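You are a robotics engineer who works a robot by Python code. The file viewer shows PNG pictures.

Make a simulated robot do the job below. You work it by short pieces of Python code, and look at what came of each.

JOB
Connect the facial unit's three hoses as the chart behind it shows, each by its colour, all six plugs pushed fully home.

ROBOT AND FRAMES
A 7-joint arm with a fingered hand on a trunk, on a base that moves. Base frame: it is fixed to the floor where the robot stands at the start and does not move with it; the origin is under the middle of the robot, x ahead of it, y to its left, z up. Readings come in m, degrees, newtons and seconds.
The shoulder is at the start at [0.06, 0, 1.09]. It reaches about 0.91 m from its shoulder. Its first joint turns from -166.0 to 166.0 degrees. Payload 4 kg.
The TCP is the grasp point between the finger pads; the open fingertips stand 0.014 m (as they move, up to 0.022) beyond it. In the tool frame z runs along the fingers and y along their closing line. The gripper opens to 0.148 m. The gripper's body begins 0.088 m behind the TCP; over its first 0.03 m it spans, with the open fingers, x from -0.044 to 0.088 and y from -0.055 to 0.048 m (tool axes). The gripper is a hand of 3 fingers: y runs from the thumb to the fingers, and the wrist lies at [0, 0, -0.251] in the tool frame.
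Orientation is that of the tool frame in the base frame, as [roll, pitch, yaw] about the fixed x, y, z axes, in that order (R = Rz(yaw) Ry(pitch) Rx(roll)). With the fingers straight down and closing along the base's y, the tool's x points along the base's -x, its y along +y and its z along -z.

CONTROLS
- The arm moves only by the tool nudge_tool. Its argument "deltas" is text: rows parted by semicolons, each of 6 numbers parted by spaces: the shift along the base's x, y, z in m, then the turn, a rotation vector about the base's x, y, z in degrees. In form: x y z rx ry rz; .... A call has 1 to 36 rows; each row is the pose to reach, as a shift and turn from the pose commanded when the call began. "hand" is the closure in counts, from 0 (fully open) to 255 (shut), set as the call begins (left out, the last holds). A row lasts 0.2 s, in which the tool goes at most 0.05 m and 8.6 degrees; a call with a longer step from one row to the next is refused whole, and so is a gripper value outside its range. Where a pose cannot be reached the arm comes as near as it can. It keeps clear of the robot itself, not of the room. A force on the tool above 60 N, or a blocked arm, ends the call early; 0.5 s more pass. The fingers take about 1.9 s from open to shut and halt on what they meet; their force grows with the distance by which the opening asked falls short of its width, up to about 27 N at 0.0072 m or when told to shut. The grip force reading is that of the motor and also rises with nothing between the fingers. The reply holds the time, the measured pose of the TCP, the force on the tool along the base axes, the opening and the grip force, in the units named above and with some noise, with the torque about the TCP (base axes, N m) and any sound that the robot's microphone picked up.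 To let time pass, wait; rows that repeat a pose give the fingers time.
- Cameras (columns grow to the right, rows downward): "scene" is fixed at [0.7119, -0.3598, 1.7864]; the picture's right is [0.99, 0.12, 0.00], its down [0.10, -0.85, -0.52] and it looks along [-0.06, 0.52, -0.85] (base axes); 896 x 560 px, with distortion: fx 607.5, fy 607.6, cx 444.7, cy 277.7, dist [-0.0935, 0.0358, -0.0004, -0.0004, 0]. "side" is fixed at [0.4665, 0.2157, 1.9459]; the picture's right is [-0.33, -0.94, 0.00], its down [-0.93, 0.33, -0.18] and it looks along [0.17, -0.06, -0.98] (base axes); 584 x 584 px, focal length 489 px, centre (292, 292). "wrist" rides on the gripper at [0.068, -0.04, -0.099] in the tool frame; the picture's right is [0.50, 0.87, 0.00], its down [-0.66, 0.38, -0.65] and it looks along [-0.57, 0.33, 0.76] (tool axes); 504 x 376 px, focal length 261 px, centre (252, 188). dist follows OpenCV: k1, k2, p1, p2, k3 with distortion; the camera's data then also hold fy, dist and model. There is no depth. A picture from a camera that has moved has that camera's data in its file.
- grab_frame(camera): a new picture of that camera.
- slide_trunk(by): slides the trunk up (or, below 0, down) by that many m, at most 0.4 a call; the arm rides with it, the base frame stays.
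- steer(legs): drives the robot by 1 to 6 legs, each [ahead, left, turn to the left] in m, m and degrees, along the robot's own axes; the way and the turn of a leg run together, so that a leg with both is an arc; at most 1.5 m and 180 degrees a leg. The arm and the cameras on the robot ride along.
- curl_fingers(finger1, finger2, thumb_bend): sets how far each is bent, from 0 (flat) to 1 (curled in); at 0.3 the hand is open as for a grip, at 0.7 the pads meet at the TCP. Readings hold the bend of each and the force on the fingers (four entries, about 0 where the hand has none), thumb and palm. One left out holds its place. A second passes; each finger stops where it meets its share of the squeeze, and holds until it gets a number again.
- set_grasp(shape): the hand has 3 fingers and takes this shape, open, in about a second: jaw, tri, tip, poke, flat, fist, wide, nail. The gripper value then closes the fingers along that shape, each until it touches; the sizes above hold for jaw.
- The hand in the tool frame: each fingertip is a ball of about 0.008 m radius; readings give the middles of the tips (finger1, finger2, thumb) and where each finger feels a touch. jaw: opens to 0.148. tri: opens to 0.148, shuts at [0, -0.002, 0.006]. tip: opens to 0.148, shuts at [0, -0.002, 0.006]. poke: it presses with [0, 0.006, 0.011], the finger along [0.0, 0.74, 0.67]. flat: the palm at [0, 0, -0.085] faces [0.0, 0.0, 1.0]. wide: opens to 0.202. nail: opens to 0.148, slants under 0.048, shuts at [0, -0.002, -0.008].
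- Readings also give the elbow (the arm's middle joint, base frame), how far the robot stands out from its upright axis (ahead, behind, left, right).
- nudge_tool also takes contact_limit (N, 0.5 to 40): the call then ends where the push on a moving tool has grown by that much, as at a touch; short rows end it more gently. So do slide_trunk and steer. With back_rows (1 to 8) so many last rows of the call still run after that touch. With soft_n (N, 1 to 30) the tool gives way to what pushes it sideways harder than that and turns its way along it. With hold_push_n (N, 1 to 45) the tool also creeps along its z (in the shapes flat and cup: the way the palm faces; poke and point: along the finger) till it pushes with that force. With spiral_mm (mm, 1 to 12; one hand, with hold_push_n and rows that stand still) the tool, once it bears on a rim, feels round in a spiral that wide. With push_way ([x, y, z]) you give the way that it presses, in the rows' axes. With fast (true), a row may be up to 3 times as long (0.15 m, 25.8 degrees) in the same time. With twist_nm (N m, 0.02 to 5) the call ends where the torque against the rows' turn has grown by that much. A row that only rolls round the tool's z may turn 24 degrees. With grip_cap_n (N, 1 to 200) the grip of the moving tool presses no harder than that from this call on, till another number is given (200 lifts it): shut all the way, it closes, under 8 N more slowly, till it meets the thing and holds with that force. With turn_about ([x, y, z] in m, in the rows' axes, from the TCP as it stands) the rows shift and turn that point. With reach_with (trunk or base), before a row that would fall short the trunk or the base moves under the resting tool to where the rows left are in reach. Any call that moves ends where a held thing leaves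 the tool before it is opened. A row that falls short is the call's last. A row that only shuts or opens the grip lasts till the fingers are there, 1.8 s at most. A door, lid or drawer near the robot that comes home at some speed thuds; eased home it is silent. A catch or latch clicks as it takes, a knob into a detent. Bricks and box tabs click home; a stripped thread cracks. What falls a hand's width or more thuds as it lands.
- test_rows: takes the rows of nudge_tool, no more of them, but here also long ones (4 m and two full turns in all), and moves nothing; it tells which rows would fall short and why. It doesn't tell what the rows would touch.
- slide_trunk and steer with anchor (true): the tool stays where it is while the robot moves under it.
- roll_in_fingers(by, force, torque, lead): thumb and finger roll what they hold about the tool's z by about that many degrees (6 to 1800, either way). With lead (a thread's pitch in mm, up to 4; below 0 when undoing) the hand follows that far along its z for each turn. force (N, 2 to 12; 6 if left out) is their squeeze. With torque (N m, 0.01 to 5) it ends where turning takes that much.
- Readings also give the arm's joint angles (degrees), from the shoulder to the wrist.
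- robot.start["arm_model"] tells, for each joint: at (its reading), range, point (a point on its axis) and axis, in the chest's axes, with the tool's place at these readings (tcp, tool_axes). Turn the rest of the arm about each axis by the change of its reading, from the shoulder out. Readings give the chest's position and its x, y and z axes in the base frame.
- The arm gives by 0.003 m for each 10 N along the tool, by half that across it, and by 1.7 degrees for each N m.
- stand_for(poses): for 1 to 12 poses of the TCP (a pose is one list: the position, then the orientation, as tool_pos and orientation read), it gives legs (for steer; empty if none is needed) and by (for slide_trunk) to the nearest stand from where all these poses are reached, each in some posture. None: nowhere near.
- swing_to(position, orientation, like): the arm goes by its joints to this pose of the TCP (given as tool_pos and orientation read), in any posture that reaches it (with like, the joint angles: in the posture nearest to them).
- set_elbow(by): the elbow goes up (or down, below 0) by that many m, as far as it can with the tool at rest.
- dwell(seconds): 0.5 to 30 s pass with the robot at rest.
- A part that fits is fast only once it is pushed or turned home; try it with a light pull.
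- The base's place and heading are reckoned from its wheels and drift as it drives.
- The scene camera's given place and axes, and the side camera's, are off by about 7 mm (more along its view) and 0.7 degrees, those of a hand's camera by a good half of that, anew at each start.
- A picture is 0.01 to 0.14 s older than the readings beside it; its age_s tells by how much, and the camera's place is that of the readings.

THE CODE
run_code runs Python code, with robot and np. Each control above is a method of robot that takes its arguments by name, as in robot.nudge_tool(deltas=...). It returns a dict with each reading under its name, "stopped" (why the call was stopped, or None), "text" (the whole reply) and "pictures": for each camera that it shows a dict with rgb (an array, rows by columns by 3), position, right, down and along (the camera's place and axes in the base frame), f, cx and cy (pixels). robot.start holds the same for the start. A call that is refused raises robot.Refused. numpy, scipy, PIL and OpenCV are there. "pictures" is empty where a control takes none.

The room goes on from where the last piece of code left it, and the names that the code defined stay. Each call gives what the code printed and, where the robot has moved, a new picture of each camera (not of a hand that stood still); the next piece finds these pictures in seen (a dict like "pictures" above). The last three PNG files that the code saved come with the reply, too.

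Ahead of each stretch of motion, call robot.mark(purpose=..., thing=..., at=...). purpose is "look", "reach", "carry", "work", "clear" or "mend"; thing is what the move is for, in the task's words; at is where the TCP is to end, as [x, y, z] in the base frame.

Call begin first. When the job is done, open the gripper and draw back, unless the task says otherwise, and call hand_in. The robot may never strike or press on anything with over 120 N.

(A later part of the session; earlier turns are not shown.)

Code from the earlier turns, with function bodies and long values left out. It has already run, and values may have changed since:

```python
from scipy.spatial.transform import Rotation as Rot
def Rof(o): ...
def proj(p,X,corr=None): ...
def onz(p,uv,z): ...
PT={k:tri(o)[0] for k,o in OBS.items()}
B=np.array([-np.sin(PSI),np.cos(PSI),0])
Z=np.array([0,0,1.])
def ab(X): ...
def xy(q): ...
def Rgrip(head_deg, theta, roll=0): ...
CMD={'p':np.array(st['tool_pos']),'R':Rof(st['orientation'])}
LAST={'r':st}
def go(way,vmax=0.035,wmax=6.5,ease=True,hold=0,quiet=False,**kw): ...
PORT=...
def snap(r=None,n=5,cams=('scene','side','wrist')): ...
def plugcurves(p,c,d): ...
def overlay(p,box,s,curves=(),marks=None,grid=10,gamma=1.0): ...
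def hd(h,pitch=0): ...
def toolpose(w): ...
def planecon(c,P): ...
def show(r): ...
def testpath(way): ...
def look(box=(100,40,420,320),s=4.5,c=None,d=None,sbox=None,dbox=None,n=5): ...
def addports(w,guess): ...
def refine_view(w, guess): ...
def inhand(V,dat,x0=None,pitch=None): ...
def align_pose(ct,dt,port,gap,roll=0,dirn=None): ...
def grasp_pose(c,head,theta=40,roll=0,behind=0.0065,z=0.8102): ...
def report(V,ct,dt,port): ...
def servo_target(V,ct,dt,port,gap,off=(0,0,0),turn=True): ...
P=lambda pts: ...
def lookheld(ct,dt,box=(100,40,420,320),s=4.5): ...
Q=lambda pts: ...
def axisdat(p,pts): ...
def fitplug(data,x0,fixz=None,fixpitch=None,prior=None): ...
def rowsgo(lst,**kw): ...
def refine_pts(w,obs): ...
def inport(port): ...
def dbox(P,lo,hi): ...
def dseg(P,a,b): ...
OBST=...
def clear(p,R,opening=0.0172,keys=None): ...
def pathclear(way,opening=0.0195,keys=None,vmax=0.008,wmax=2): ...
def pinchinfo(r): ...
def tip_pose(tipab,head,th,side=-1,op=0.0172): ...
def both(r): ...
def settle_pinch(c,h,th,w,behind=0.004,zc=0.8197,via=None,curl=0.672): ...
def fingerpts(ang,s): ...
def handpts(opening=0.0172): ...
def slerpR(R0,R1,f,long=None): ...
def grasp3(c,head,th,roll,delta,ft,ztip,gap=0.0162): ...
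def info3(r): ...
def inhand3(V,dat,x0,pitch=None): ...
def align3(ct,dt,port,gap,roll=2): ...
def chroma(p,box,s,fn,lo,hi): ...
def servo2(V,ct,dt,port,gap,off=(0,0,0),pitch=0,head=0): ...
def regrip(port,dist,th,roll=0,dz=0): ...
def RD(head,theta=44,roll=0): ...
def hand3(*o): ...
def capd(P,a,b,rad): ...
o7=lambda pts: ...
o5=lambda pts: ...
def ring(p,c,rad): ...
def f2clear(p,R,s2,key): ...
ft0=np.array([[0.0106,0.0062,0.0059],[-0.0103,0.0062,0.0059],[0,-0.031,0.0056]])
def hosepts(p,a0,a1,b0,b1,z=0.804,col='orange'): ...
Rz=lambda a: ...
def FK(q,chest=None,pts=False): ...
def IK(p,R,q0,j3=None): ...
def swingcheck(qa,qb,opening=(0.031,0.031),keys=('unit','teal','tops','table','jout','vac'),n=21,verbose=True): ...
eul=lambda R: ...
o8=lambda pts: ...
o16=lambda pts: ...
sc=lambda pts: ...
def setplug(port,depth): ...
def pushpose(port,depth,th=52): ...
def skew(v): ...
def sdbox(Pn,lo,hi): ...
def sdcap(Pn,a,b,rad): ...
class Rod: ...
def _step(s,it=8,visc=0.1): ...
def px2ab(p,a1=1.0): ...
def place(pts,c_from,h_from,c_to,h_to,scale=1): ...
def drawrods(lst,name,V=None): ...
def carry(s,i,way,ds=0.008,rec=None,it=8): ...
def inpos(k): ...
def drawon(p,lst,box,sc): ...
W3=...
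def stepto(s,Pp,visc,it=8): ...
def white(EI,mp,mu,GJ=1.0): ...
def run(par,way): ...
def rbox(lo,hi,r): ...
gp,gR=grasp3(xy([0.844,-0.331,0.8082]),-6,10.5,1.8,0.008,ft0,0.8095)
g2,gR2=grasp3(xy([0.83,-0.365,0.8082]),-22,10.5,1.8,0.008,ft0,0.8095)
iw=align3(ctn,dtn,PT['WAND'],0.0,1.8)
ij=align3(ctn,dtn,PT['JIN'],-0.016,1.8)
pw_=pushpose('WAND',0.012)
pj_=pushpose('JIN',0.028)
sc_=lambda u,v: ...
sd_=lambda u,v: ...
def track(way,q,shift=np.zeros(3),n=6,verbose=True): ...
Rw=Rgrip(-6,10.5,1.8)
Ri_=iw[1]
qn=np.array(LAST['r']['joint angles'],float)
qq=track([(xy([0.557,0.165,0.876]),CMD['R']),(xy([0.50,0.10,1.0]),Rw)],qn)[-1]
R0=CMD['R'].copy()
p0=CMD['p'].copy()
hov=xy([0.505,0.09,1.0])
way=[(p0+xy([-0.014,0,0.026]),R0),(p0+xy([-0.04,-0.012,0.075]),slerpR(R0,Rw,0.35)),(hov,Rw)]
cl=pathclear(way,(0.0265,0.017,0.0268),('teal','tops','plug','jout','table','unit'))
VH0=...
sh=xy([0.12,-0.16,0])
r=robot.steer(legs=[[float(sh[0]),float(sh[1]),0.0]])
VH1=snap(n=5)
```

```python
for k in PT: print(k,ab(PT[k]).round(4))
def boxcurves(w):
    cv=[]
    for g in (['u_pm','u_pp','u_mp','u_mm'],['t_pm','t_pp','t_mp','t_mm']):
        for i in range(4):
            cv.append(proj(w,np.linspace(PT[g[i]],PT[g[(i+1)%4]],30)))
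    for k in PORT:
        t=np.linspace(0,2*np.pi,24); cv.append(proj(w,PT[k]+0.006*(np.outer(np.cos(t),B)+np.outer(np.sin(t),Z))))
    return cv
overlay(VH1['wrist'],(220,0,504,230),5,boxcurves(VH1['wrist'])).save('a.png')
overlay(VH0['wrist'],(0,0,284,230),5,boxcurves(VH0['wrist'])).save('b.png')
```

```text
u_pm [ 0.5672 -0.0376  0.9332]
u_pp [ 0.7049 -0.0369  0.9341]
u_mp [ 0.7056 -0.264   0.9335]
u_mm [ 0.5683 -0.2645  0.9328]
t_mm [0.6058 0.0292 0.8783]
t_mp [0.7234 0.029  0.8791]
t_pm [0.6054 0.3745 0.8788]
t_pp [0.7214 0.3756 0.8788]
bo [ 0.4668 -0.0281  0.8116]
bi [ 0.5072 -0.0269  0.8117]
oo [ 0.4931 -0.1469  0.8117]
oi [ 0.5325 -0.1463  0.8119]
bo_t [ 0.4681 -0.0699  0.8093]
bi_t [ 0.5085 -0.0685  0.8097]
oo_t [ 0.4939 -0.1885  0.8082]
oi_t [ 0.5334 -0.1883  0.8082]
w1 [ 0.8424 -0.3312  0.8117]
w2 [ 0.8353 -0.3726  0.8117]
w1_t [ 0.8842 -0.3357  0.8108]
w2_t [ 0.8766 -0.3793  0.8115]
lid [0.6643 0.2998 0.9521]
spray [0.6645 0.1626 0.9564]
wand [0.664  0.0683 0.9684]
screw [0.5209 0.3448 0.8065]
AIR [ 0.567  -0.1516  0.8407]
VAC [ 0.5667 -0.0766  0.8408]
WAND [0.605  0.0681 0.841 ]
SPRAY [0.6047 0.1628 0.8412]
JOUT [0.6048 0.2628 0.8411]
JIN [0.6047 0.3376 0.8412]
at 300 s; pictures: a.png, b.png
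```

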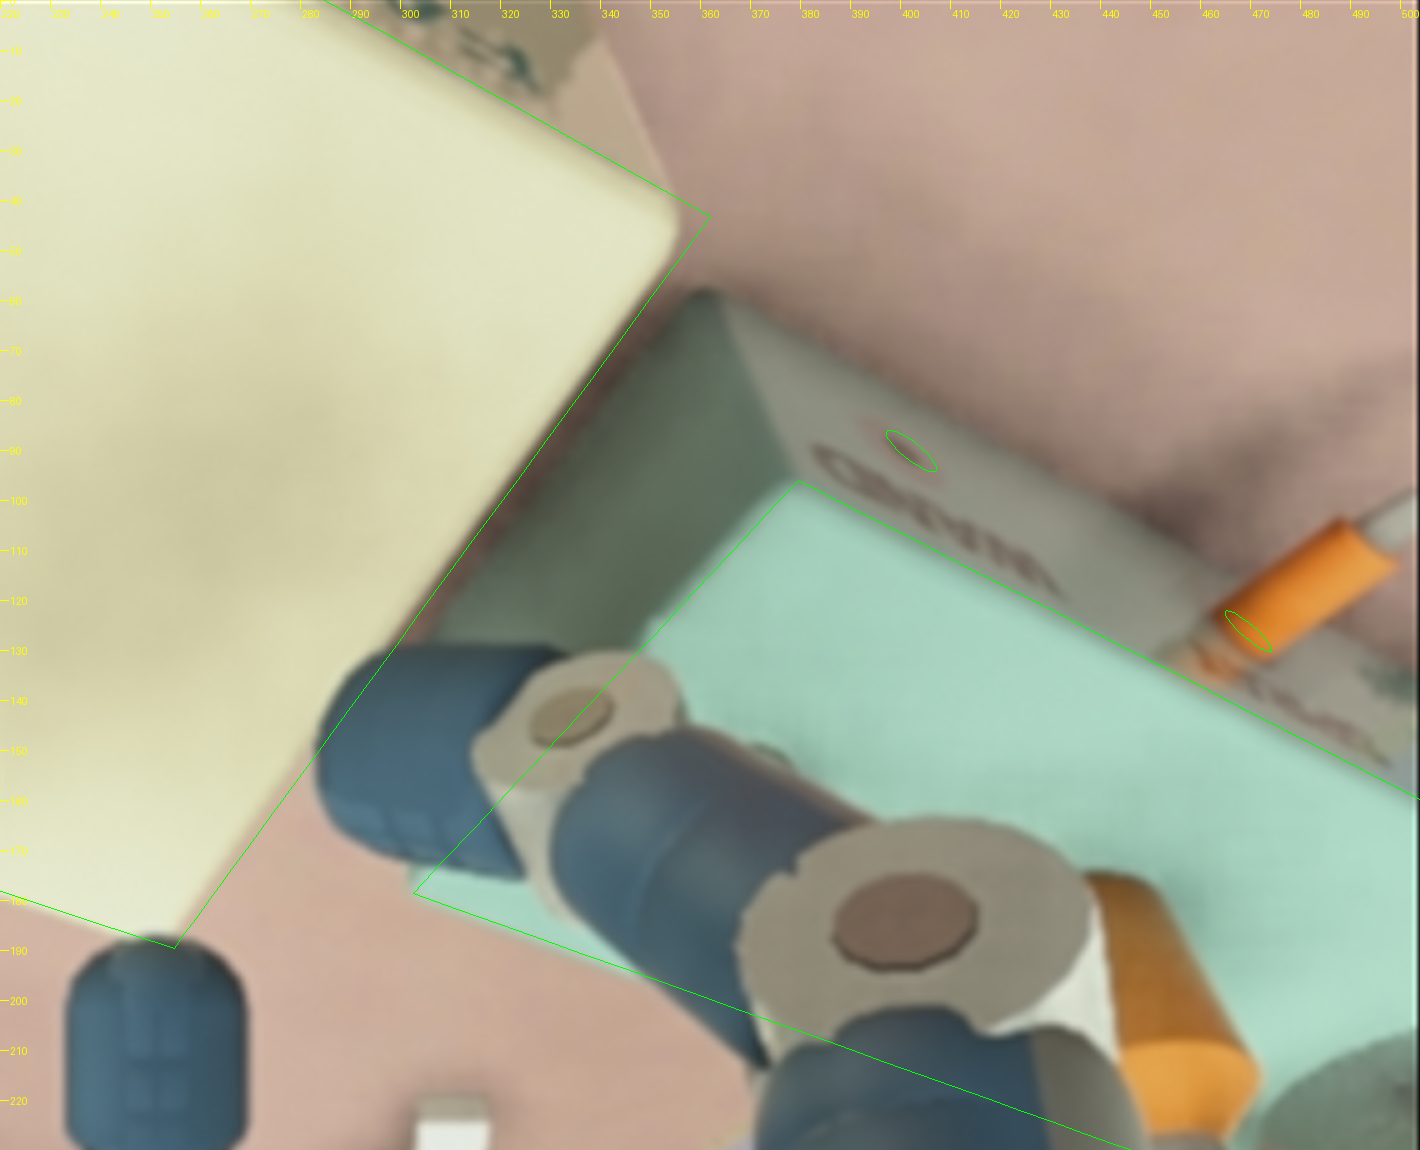

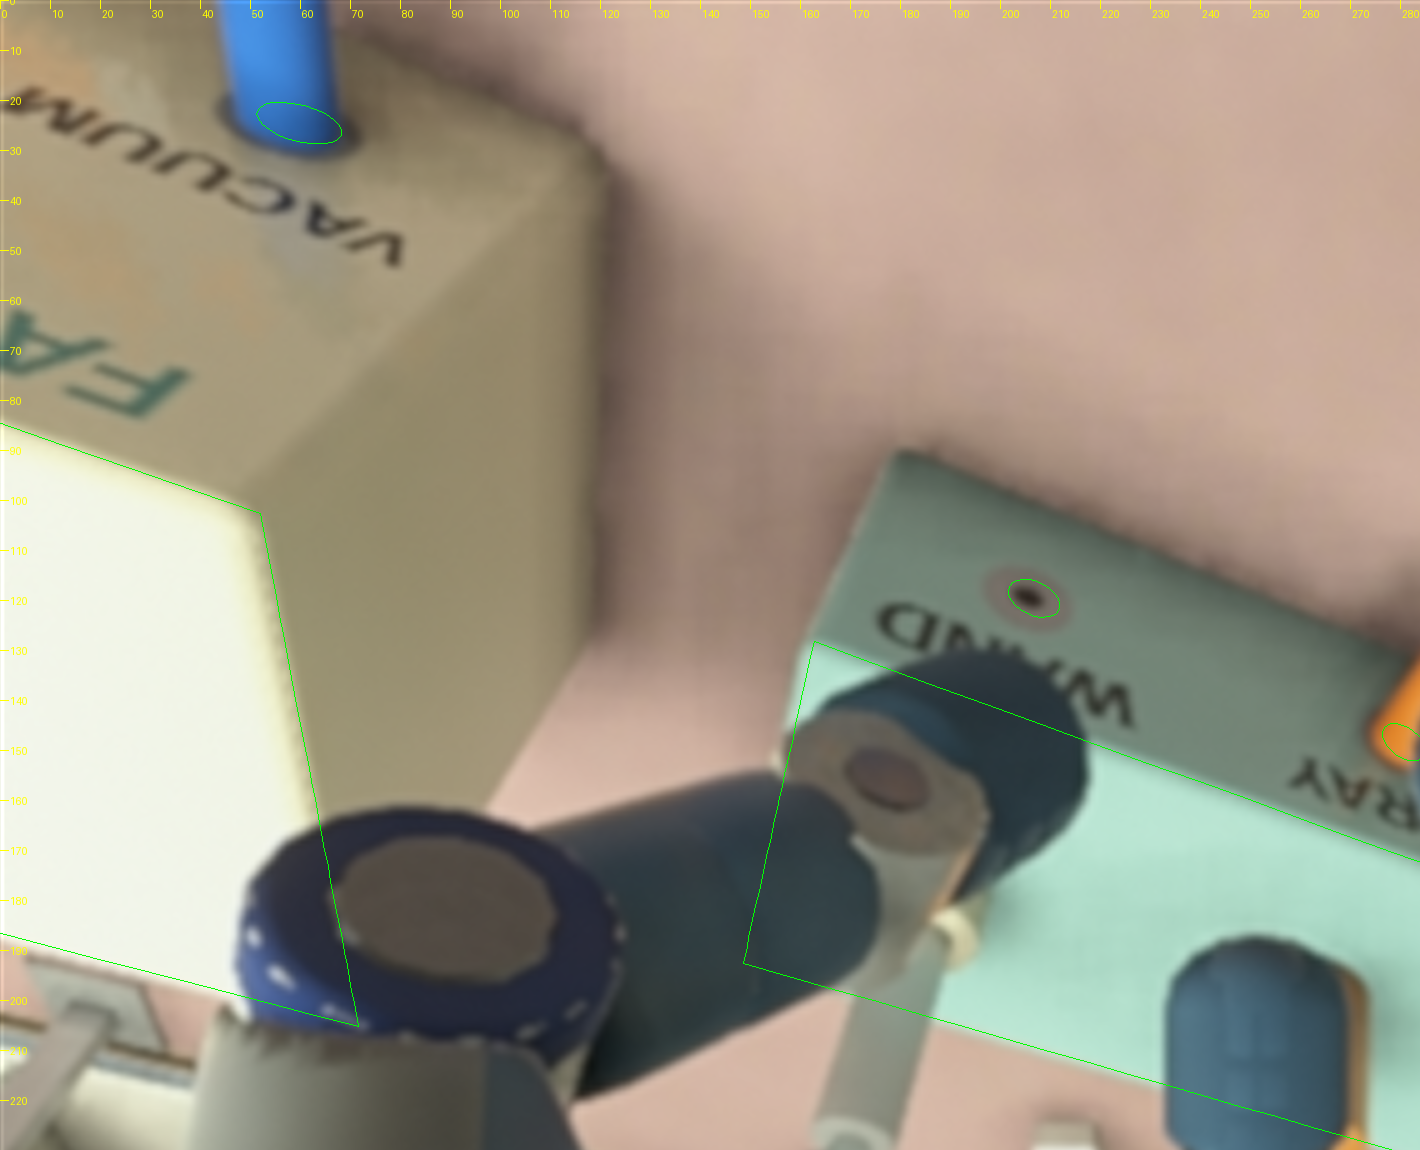

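```python
CMD['p']=np.array(LAST['r']['tool_pos']); CMD['R']=Rof(LAST['r']['orientation'])
def sqd(P):
    t=np.radians(-19.5); c=np.array([0.7995,-0.2648]); q=(P[:,:2]-c)@np.array([[np.cos(t),-np.sin(t)],[np.sin(t),np.cos(t)]])
    return sdbox(np.c_[q,P[:,2]],[-0.028,-0.028,0.7],[0.028,0.028,0.812])[0]
OBST['square']=sqd
OBST['w2']=lambda P:np.minimum(capd(P,[0.826,-0.3712,0.8082],[0.846,-0.3742,0.8082],0.0071),capd(P,[0.846,-0.3742,0.8082],[0.877,-0.379,0.808],0.003))
OBST['chart']=lambda P: 0.97-P[:,0]
OBST['w1hose']=lambda P:np.min([capd(P,W3[i],W3[i+1],0.003) for i in range(1,19)],axis=0)
gp,gR=grasp3(xy([0.8432,-0.3312,0.8082]),-6,10.5,1.8,0.008,ft0,0.8095)
KW=('unit','square','w2','table','chart','w1hose','tops')
print(ab(gp),clear(gp,gR,(0.012,0.012,0.031),KW)); print(clear(gp+Z*0.024,gR,(0.031,0.031,0.031),KW))
way=[(xy([0.74,-0.22,0.995]),gR),(xy([0.822,-0.308,0.93]),gR),(gp+Z*0.024,gR)]
print(testpath(way+[(gp,gR)])); print(pathclear(way,(0.031,0.031,0.031),KW))
```

```text
[ 0.8352 -0.3205  0.817 ] {'unit': 76.7, 'tops': 337.3, 'table': 0.4, 'square': 1.1, 'w2': 1.7, 'chart': 91.0, 'w1hose': 4.0}
{'unit': 73.1, 'tops': 332.8, 'table': 21.7, 'square': 11.0, 'w2': 18.2, 'chart': 83.3, 'w1hose': 16.7}
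every row is in reach
{'unit': 44.5, 'tops': 98.8, 'table': 21.7, 'square': 11.0, 'w2': 18.2, 'chart': 83.3, 'w1hose': 16.7}
at 300 s; pictures: scene, wrist, side
```

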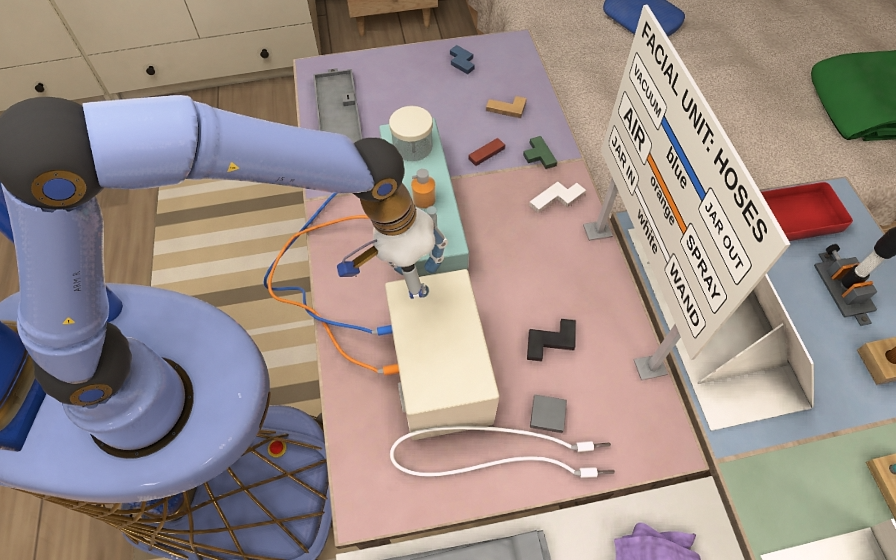

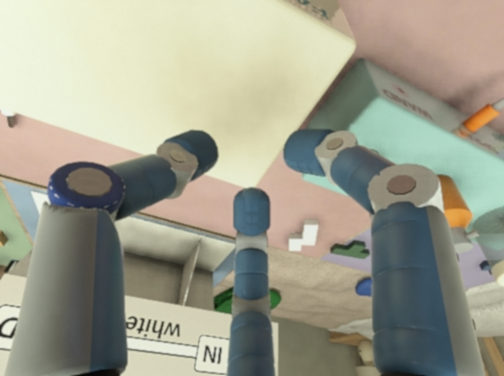

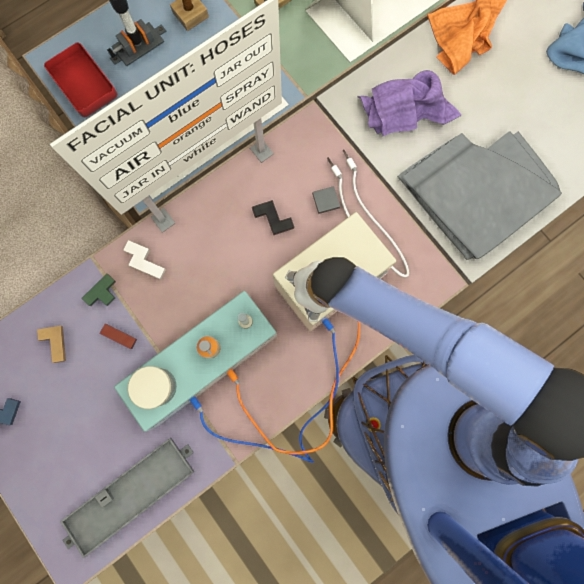

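```python
robot.mark(purpose='reach',thing='white hose, first plug',at=[float(x) for x in gp])
r=go(way,vmax=0.035,wmax=6,hand=176)
if not r['stopped']:
    r=robot.curl_fingers(finger1=0.688,finger2=0.688); LAST['r']=r; show(r)
    cW=xy([0.8432,-0.3312,0.8082]); hW=-6
    VW1=look(box=(130,60,370,260),s=6,c=cW,d=hd(hW))
```

```text
t: 302.7 | tool_pos: [0.8934, -0.0539, 0.8468] | orientation: [178.3, 10.5, -168.6] | contact_force: [0.5, 0.2, -0.6] | torque: [0.0, -0.01, -0.01] | finger_gap: 0.0459 | gripper_force: 0.1 | bend: [0.58, 0.58, 0.57] | finger forces: [0.1, 0.0, 0.1, 0.1, 0.0, 0.0] | fingertips: [[0.0268, 0.0145, 0.0058], [-0.0257, 0.0157, 0.0058], [0.0002, -0.0307, 0.0067]] | joint angles: [-4.4, 65.6, 0.0, 50.8, 3.7, 53.4, -99.2]
TCP ab [ 0.8353 -0.3215  0.8468] F ab [ 0.5371  0.0395 -0.6   ]
t: 303.6 | tool_pos: [0.8933, -0.0538, 0.8472] | orientation: [178.3, 10.6, -168.7] | contact_force: [0.5, -0.5, -0.4] | mean force: [-0.16, 0.23, 0.07] | torque: [-0.02, -0.01, 0.01] | finger_gap: 0.0231 | gripper_force: 0.1 | bend: [0.68, 0.67, 0.57] | finger forces: [0.1, 0.1, 0.1, 0.0, 0.1, 0.0] | fingertips: [[0.0108, 0.0057, 0.0061], [-0.0114, 0.0061, 0.0051], [0.0002, -0.0307, 0.0067]] | joint angles: [-4.4, 65.5, -0.1, 50.9, 3.8, 53.3, -99.2]
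TCP ab [ 0.8352 -0.3214  0.8472] F ab [-0.083   0.2676  0.07  ]
TCP(cam) [ 0.8341 -0.3212  0.8468]
tips [[0.8252, -0.3144, 0.839], [0.8468, -0.3163, 0.844], [0.832, -0.3517, 0.8393]]
at 304 s; pictures: scene, wrist, side, a.png, b.png
```

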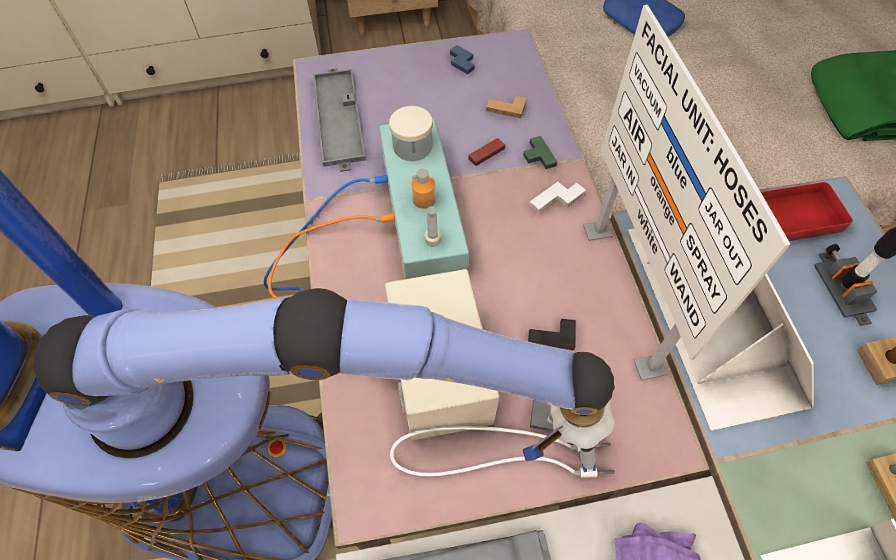

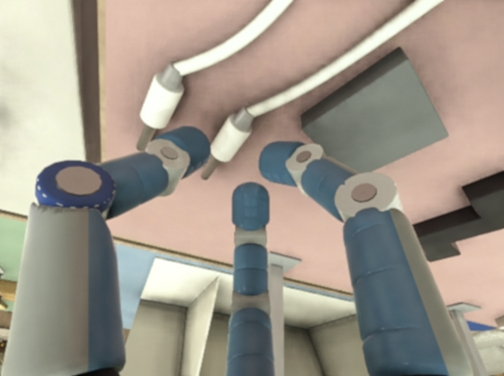

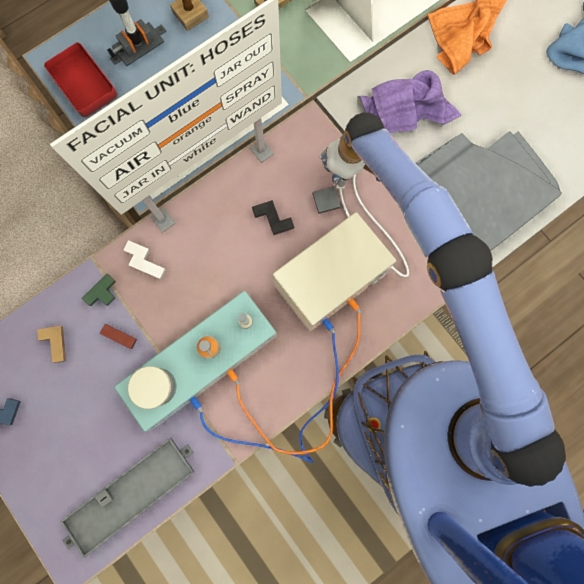

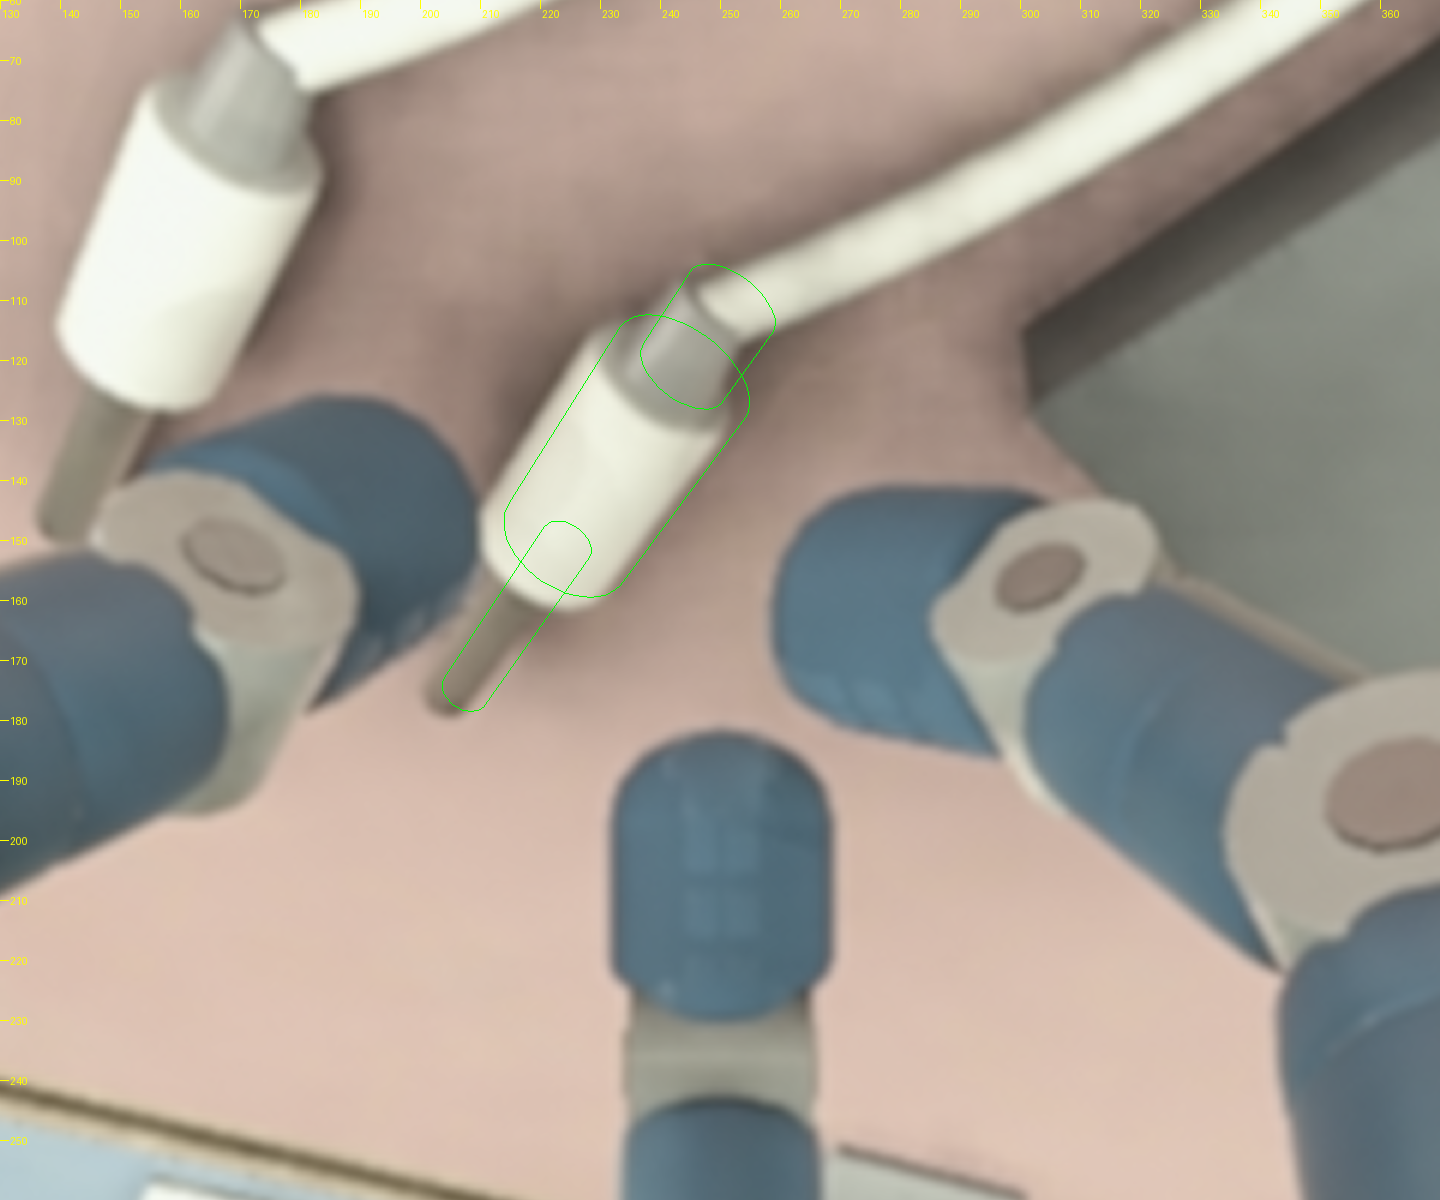

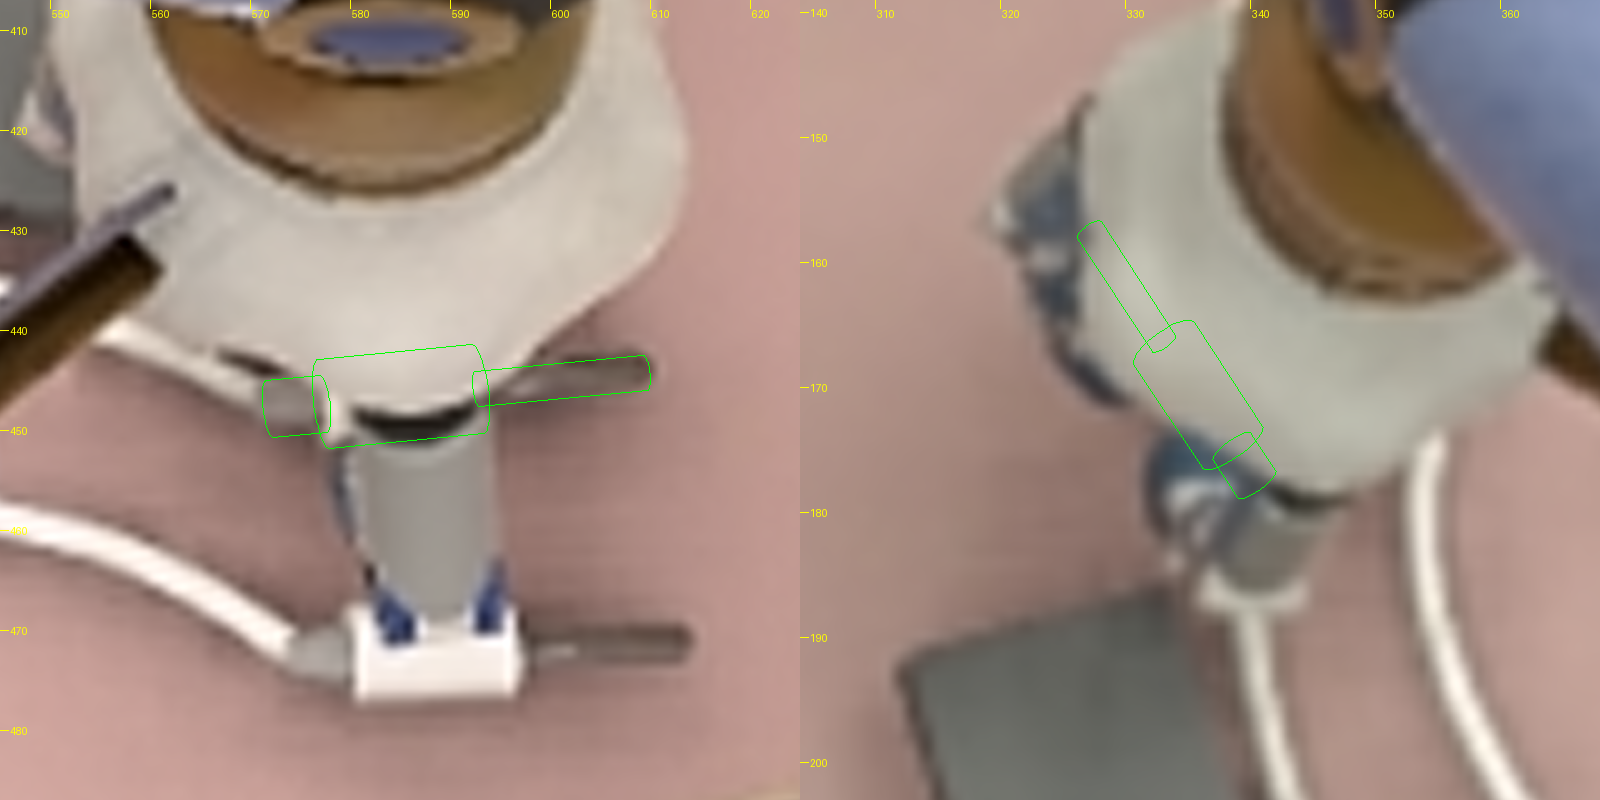

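```python
w=VW1['wrist']
print(LAST['r']['chest position'],LAST['r']['trunk travel left (down, up)'] if 'trunk travel left (down, up)' in LAST['r'] else None, ab(CMD['p']))
dat=[(w,'b',Q([(588,349),(540,421),(497,487),(481,535),(497,578),(552,608),(590,606),(630,573),(680,500),(722,438)])),(w,'p',Q([(468,620),(440,661),(520,637),(482,694),(447,717),(424,697)]))]
cW,hW,pW=fitplug(dat,[0.844,-0.332,0.8082,-6,0],fixz=0.8082,fixpitch=0)
dat2=[(w,'b',Q([(136,105),(100,200),(66,290),(57,335),(85,385),(165,410),(215,385),(262,295),(310,205)])),(w,'p',Q([(72,420),(45,490),(140,440),(36,525)]))]
c2,h2,p2=fitplug(dat2,[0.836,-0.373,0.8082,-9,0],fixz=0.8082,fixpitch=0)
print('square corner',ab(onz(w,Q([(1032,413)])[0],0.812)),ab(onz(w,Q([(1022,330)])[0],0.801)))
overlay(w,(130,60,370,260),6,plugcurves(w,cW,hd(hW,pW))+plugcurves(w,c2,hd(h2,p2)),gamma=0.8).save('a.png')
```

```text
[0.1644, -0.118, 1.0964] [-0.527, 0.063] [ 0.8352 -0.3205  0.841 ]
plug [ 0.8458 -0.3327  0.8086 -6.2669 -0.3712] sd [0.0005 0.0001 0.0004 0.3146 0.4234] res [ 0.7  1.1  1.3  0.2  0.4 -0.1  0.2  1.8  1.2  0.6  0.2  0.3  0.   0.4 -0.5 -0.2  0.5 -0.4]
plug [ 0.839  -0.375   0.8086 -9.2644 -0.1403] sd [0.0005 0.0001 0.0004 0.2742 0.486 ] res [ 0.7  0.8  0.9  0.2  0.5 -0.5  0.4  0.8  1.5  0.5  0.3  0.9 -0.5  0.5 -0.1]
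square corner [ 0.8176 -0.3006  0.812 ] [ 0.8168 -0.3015  0.801 ]
at 304 s; pictures: a.png
```

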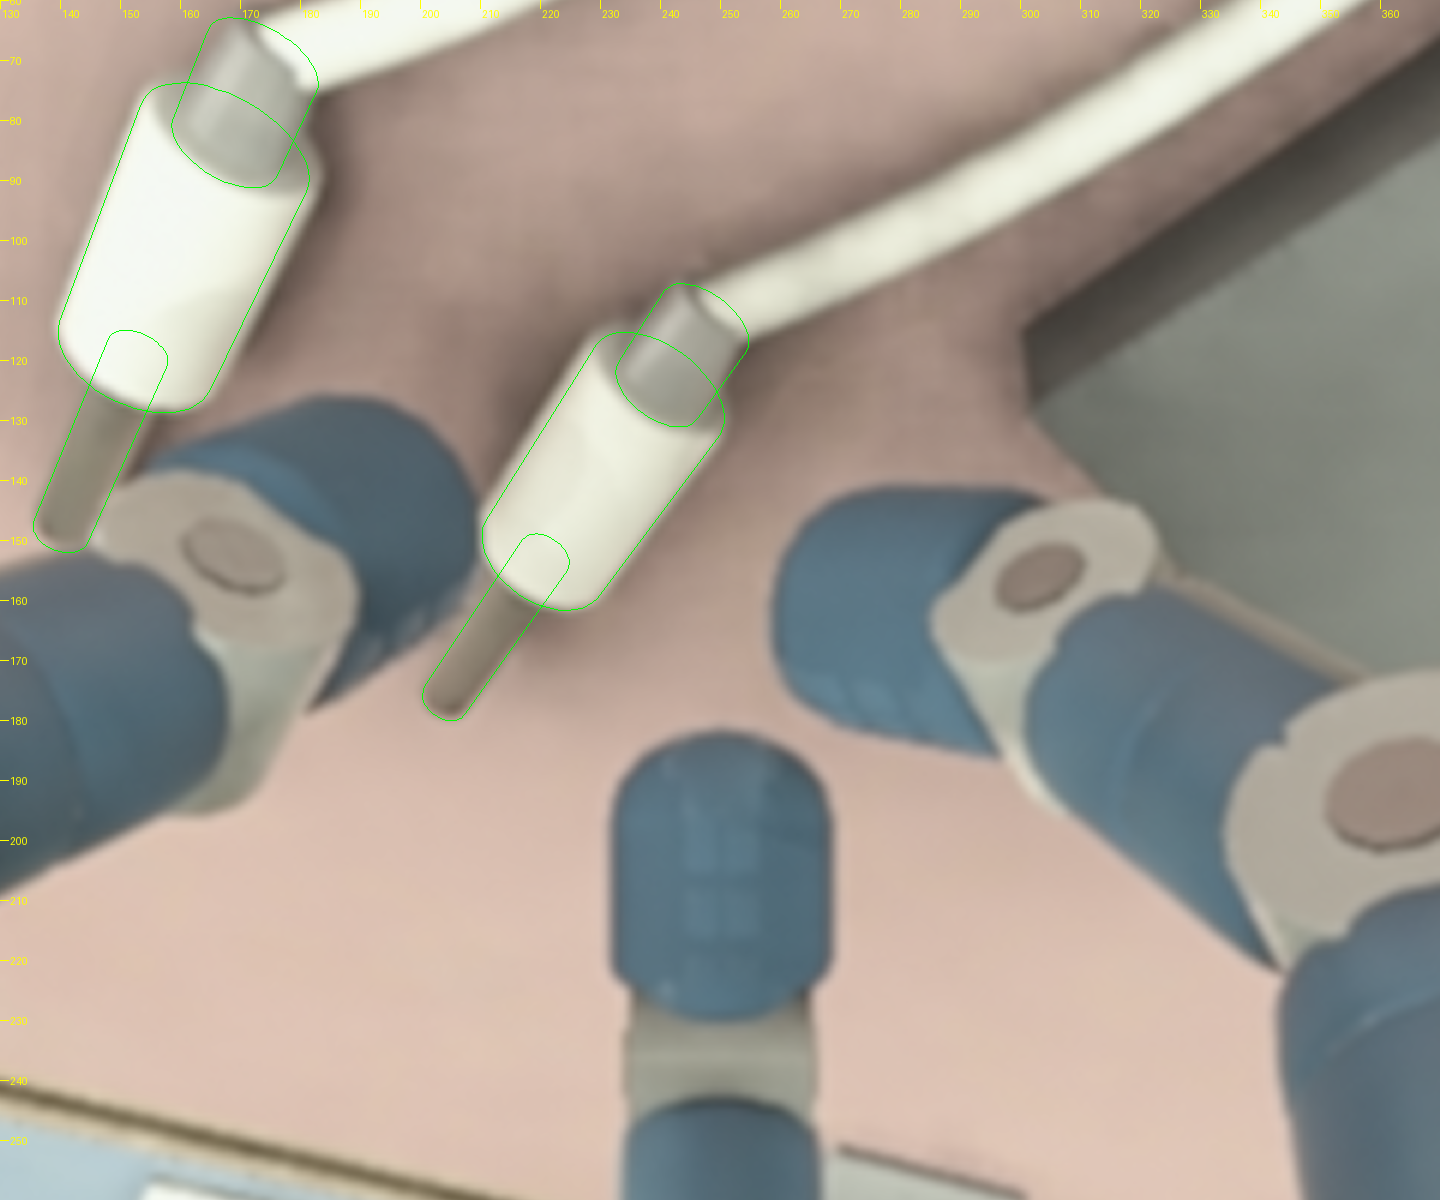

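```python
ft=np.array(LAST['r']['fingertips']); T_,R_=toolpose(w)
cW0=cW.copy(); cW0[2]=0.8082
gp,gR=grasp3(cW0,hW,10.5,1.8,0.0075,ft,0.8095); print(ab(gp),ab(gp-T_)*1000)
dv=gp-T_; p0=CMD['p'].copy(); dR=gR@R_.T; print(np.degrees(Rot.from_matrix(dR).as_rotvec()))
way=[(p0+np.r_[dv[:2],-0.010],gR),(p0+dv+Z*0.007,gR)]
r=go(way,vmax=0.005,wmax=2,contact_limit=4); info3(r)
CMD['p']=np.array(r['tool_pos']) if abs(r['tool_pos'][2]-CMD['p'][2])>0.002 else CMD['p']
VW2=look(box=(130,60,370,260),s=6,c=cW,d=hd(hW))
```

```text
[ 0.8383 -0.3217  0.8173] [  4.265   -0.4788 -29.5041]
[ 0.1814  0.0746 -0.484 ]
t: 305.4 | tool_pos: [0.8989, -0.0515, 0.8226] | orientation: [178.3, 10.5, -168.7] | contact_force: [-0.1, -0.4, 0.8] | torque: [0.0, 0.02, -0.01] | finger_gap: 0.0223 | gripper_force: 0.1 | bend: [0.68, 0.68, 0.57] | finger forces: [0.0, 0.0, 0.0, 0.1, 0.1, 0.0] | fingertips: [[0.0108, 0.0057, 0.0061], [-0.0114, 0.0061, 0.0051], [0.0002, -0.0307, 0.0067]] | joint angles: [-4.4, 69.1, 0.1, 47.7, 3.6, 52.9, -99.1]
TCP ab [ 0.8413 -0.3209  0.8226] F ab [-0.2163 -0.351   0.8   ]
0 tip [ 0.8324 -0.314   0.8148] no touch
1 tip [ 0.854  -0.316   0.8198] no touch
2 tip [ 0.8391 -0.3513  0.8151] no touch
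TCP(cam) [ 0.8388 -0.323   0.8237]
tips [[0.83, -0.3161, 0.8159], [0.8516, -0.3181, 0.821], [0.8368, -0.3534, 0.8162]]
at 305 s; pictures: scene, wrist, side, a.png, b.png
```

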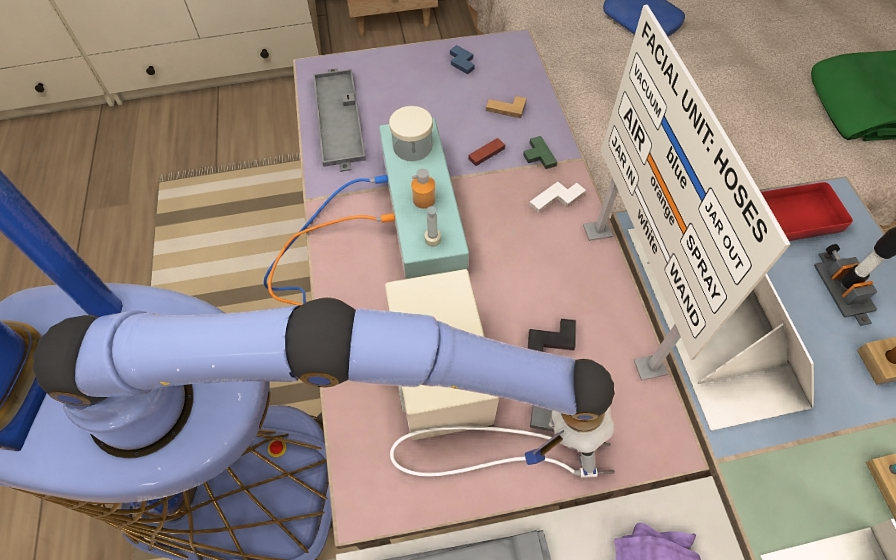

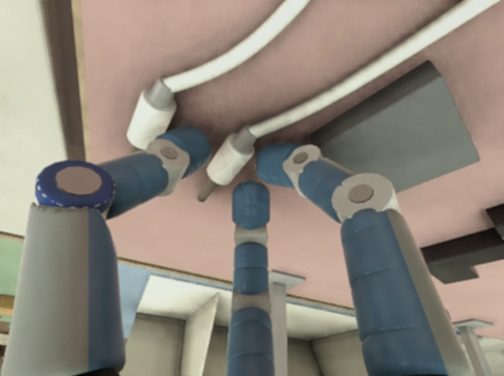

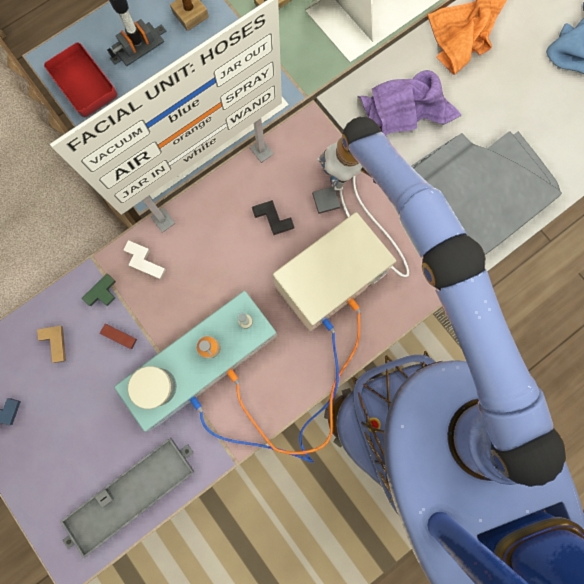

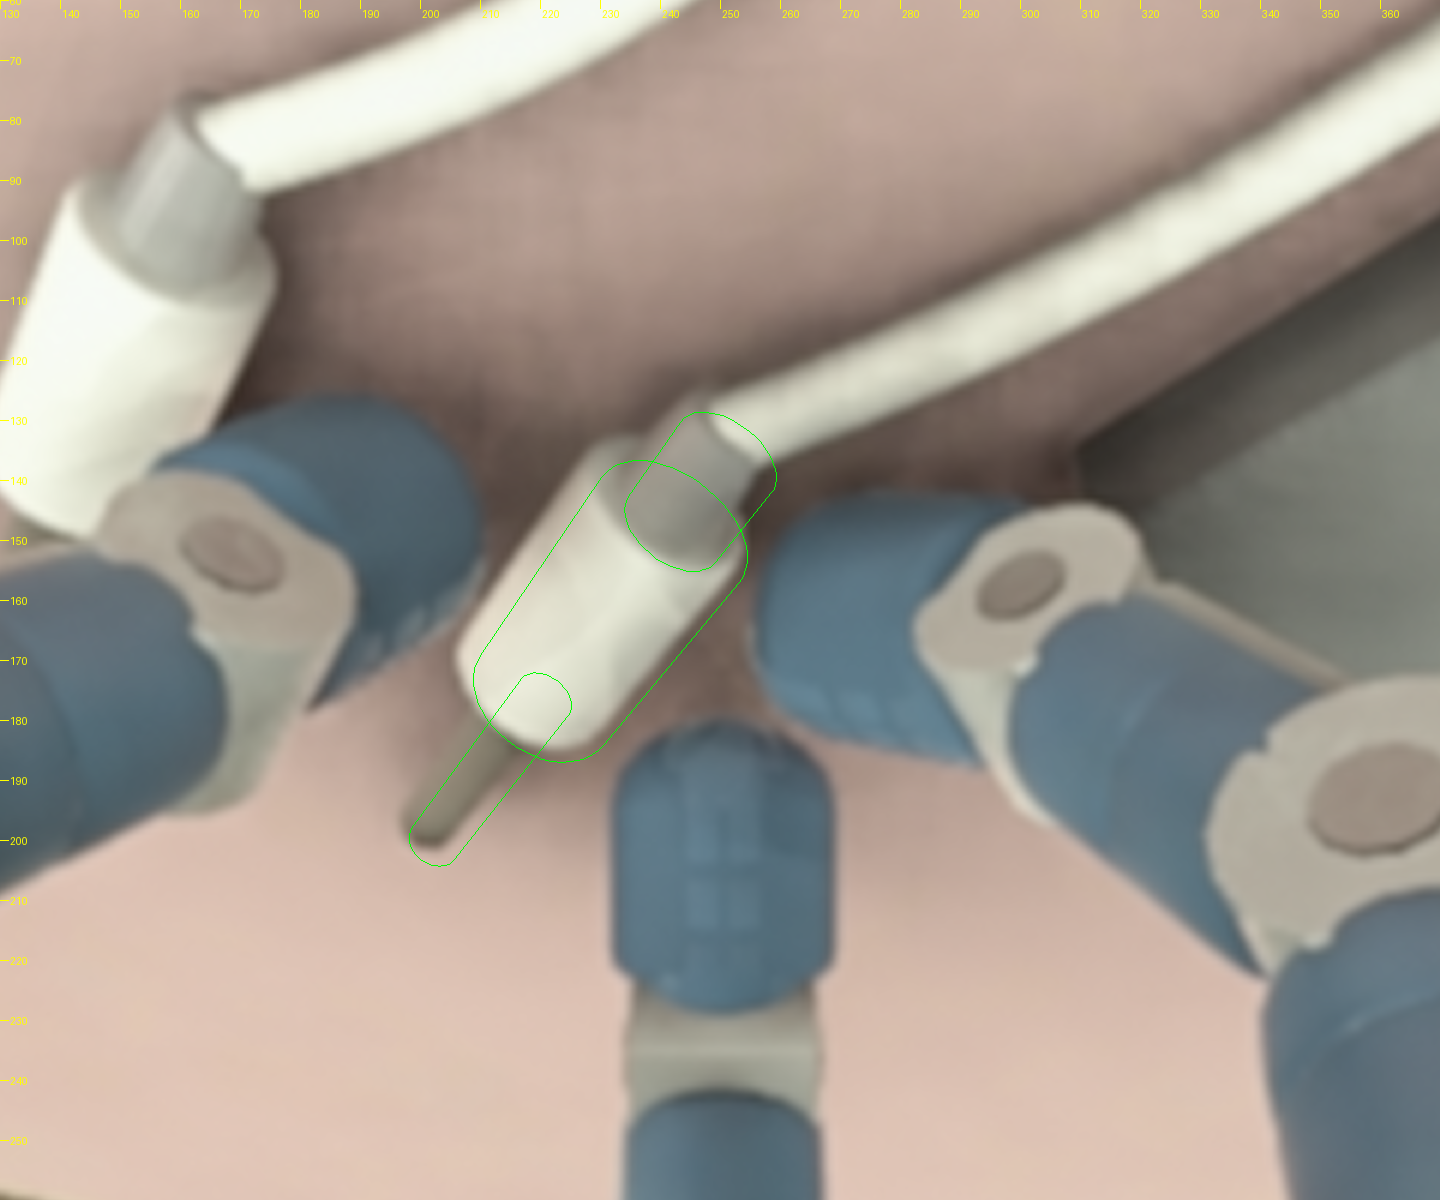

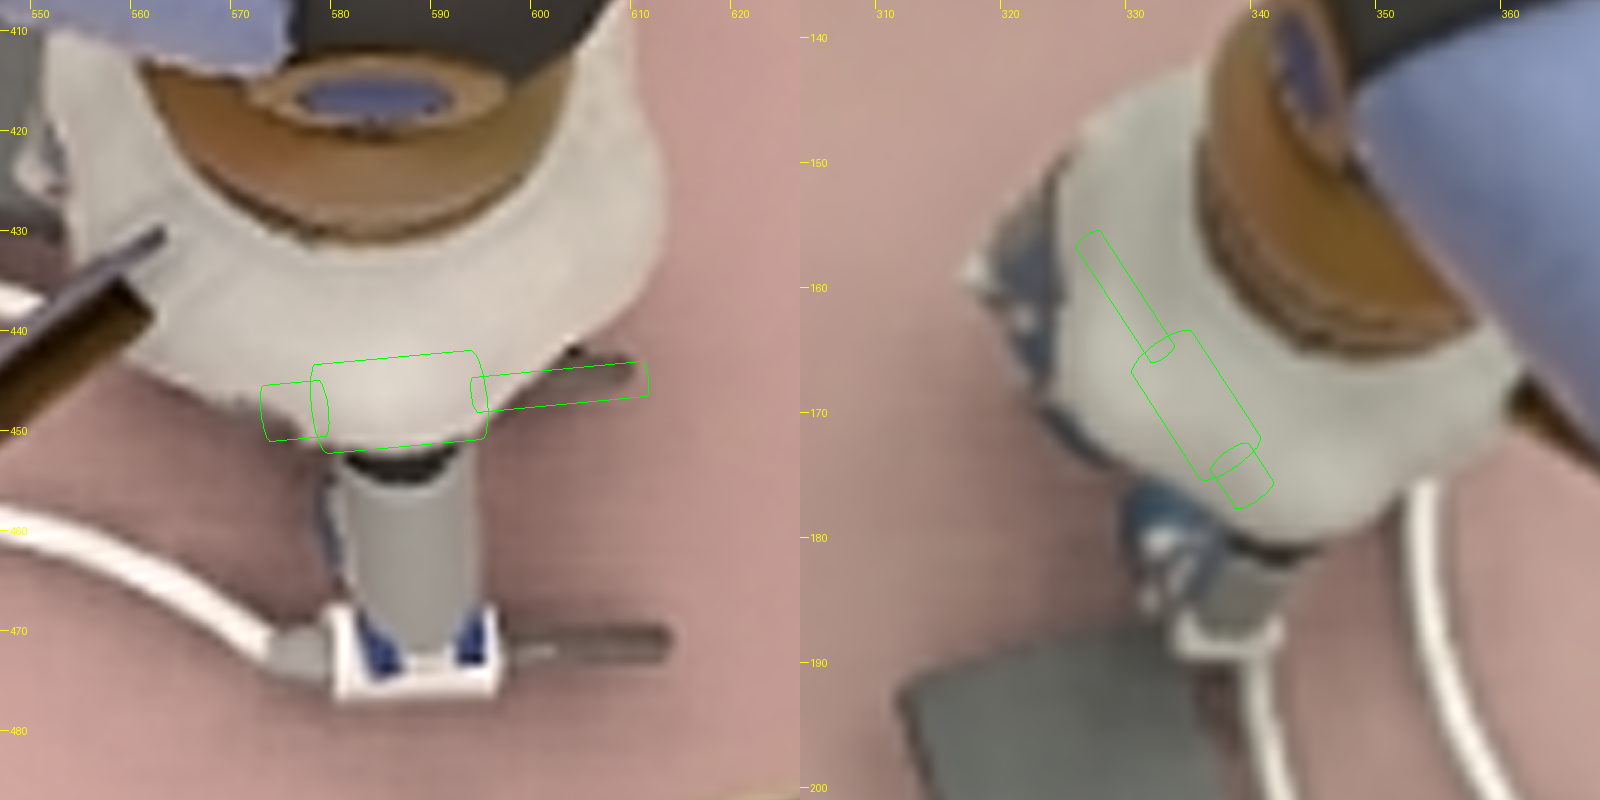

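```python
w=VW2['wrist']
dat=[(w,'b',Q([(582,462),(530,532),(478,605),(457,660),(473,712),(520,745),(565,748),(610,718),(670,648),(725,582)])),(w,'p',Q([(455,745),(420,792),(492,780),(460,825),(430,848),(404,830)]))]
cW,hW,pW=fitplug(dat,[0.844,-0.332,0.8082,-6,0],fixz=0.8082,fixpitch=0)
T_,R_=toolpose(w); print('in tool',R_.T@(cW-T_),R_.T@hd(hW))
for i in range(6):
    g=robot.grab_frame(camera='wrist'); p=g['pictures']['wrist']; p['cam']='wrist'; print(ab(toolpose(p)[0]).round(4), g.get('tool_pos'), g.get('t'))
print(g['text'])
print(r['text'])
```

```text
plug [ 0.8447 -0.3345  0.8087 -5.907  -0.9699] sd [0.0006 0.0001 0.0004 0.2923 0.4002] res [ 0.5  1.3  1.8  0.4  0.5  0.2  0.   1.   1.3  1.4 -0.6 -0.3 -0.5 -0.1 -0.7 -0.8  0.6 -1. ]
in tool [-0.0042 -0.0112  0.0158] [-0.9831 -0.0007  0.1832]
[ 0.8388 -0.323   0.8237] None None
[ 0.8388 -0.323   0.8237] None None
[ 0.8388 -0.323   0.8237] None None
[ 0.8388 -0.323   0.8237] None None
[ 0.8388 -0.323   0.8237] None None
[ 0.8388 -0.323   0.8237] None None
taken
t: 305.4
tool_pos: [0.8989, -0.0515, 0.8226]
orientation: [178.3, 10.5, -168.7]
contact_force: [-0.1, -0.4, 0.8]
torque: [0.0, 0.02, -0.01]
finger_gap: 0.0223
gripper_force: 0.1
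shape: fingers
bend: [0.68, 0.68, 0.57]
finger forces: [0.0, 0.0, 0.0, 0.1, 0.1, 0.0]
fingertips: [[0.0108, 0.0057, 0.0061], [-0.0114, 0.0061, 0.0051], [0.0002, -0.0307, 0.0067]]
joint angles: [-4.4, 69.1, 0.1, 47.7, 3.6, 52.9, -99.1]
elbow: [0.5514, -0.0971, 1.1784]
joints allow a turn about the tool's z of: [290.0, -80.0]
trunk travel left (down, up): [-0.527, 0.063]
robot x, y, heading: [0.1616, -0.1205, -0.1]
stands out: [0.775, 0.325, 0.329, 0.326]
chest position: [0.1645, -0.118, 1.0964]
chest axes: [[1.0, -0.0001, -0.0002], [0.0001, 1.0, -0.0001], [0.0002, 0.0001, 1.0]]
at 305 s; pictures: none, as the robot has not moved
```

```python
r=rowsgo([(-0.8,-0.3,-1.5),(-1.6,-0.5,-3.2),(-2,-0.6,-4.8),(-2,-0.6,-5.8),(-2,-0.6,-5.8),(-2,-0.6,-5.8)],contact_limit=4); info3(r)
VW3=look(box=(130,60,370,260),s=6,c=cW,d=hd(hW))
```

```text
t: 306.8 | tool_pos: [0.8963, -0.0542, 0.8167] | orientation: [178.3, 10.6, -168.7] | contact_force: [0.0, -0.3, 0.5] | mean force: [0.27, 0.19, -0.21] | torque: [0.0, -0.02, 0.0] | finger_gap: 0.0223 | gripper_force: 0.1 | bend: [0.68, 0.68, 0.57] | finger forces: [0.1, 0.0, 0.1, 0.0, 0.1, 0.1] | fingertips: [[0.0108, 0.0057, 0.0061], [-0.0114, 0.0061, 0.0051], [0.0002, -0.0307, 0.0067]] | joint angles: [-5.2, 69.2, -2.2, 48.8, 6.4, 51.9, -100.4]
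TCP ab [ 0.838  -0.3227  0.8167] F ab [ 0.3148  0.0995 -0.21  ]
0 tip [ 0.8291 -0.3158  0.8089] no touch
1 tip [ 0.8507 -0.3178  0.814 ] no touch
2 tip [ 0.8358 -0.3531  0.8092] no touch
TCP(cam) [ 0.8367 -0.3224  0.8188]
tips [[0.8279, -0.3155, 0.811], [0.8495, -0.3175, 0.8161], [0.8346, -0.3528, 0.8113]]
at 307 s; pictures: scene, wrist, side, a.png, b.png
```

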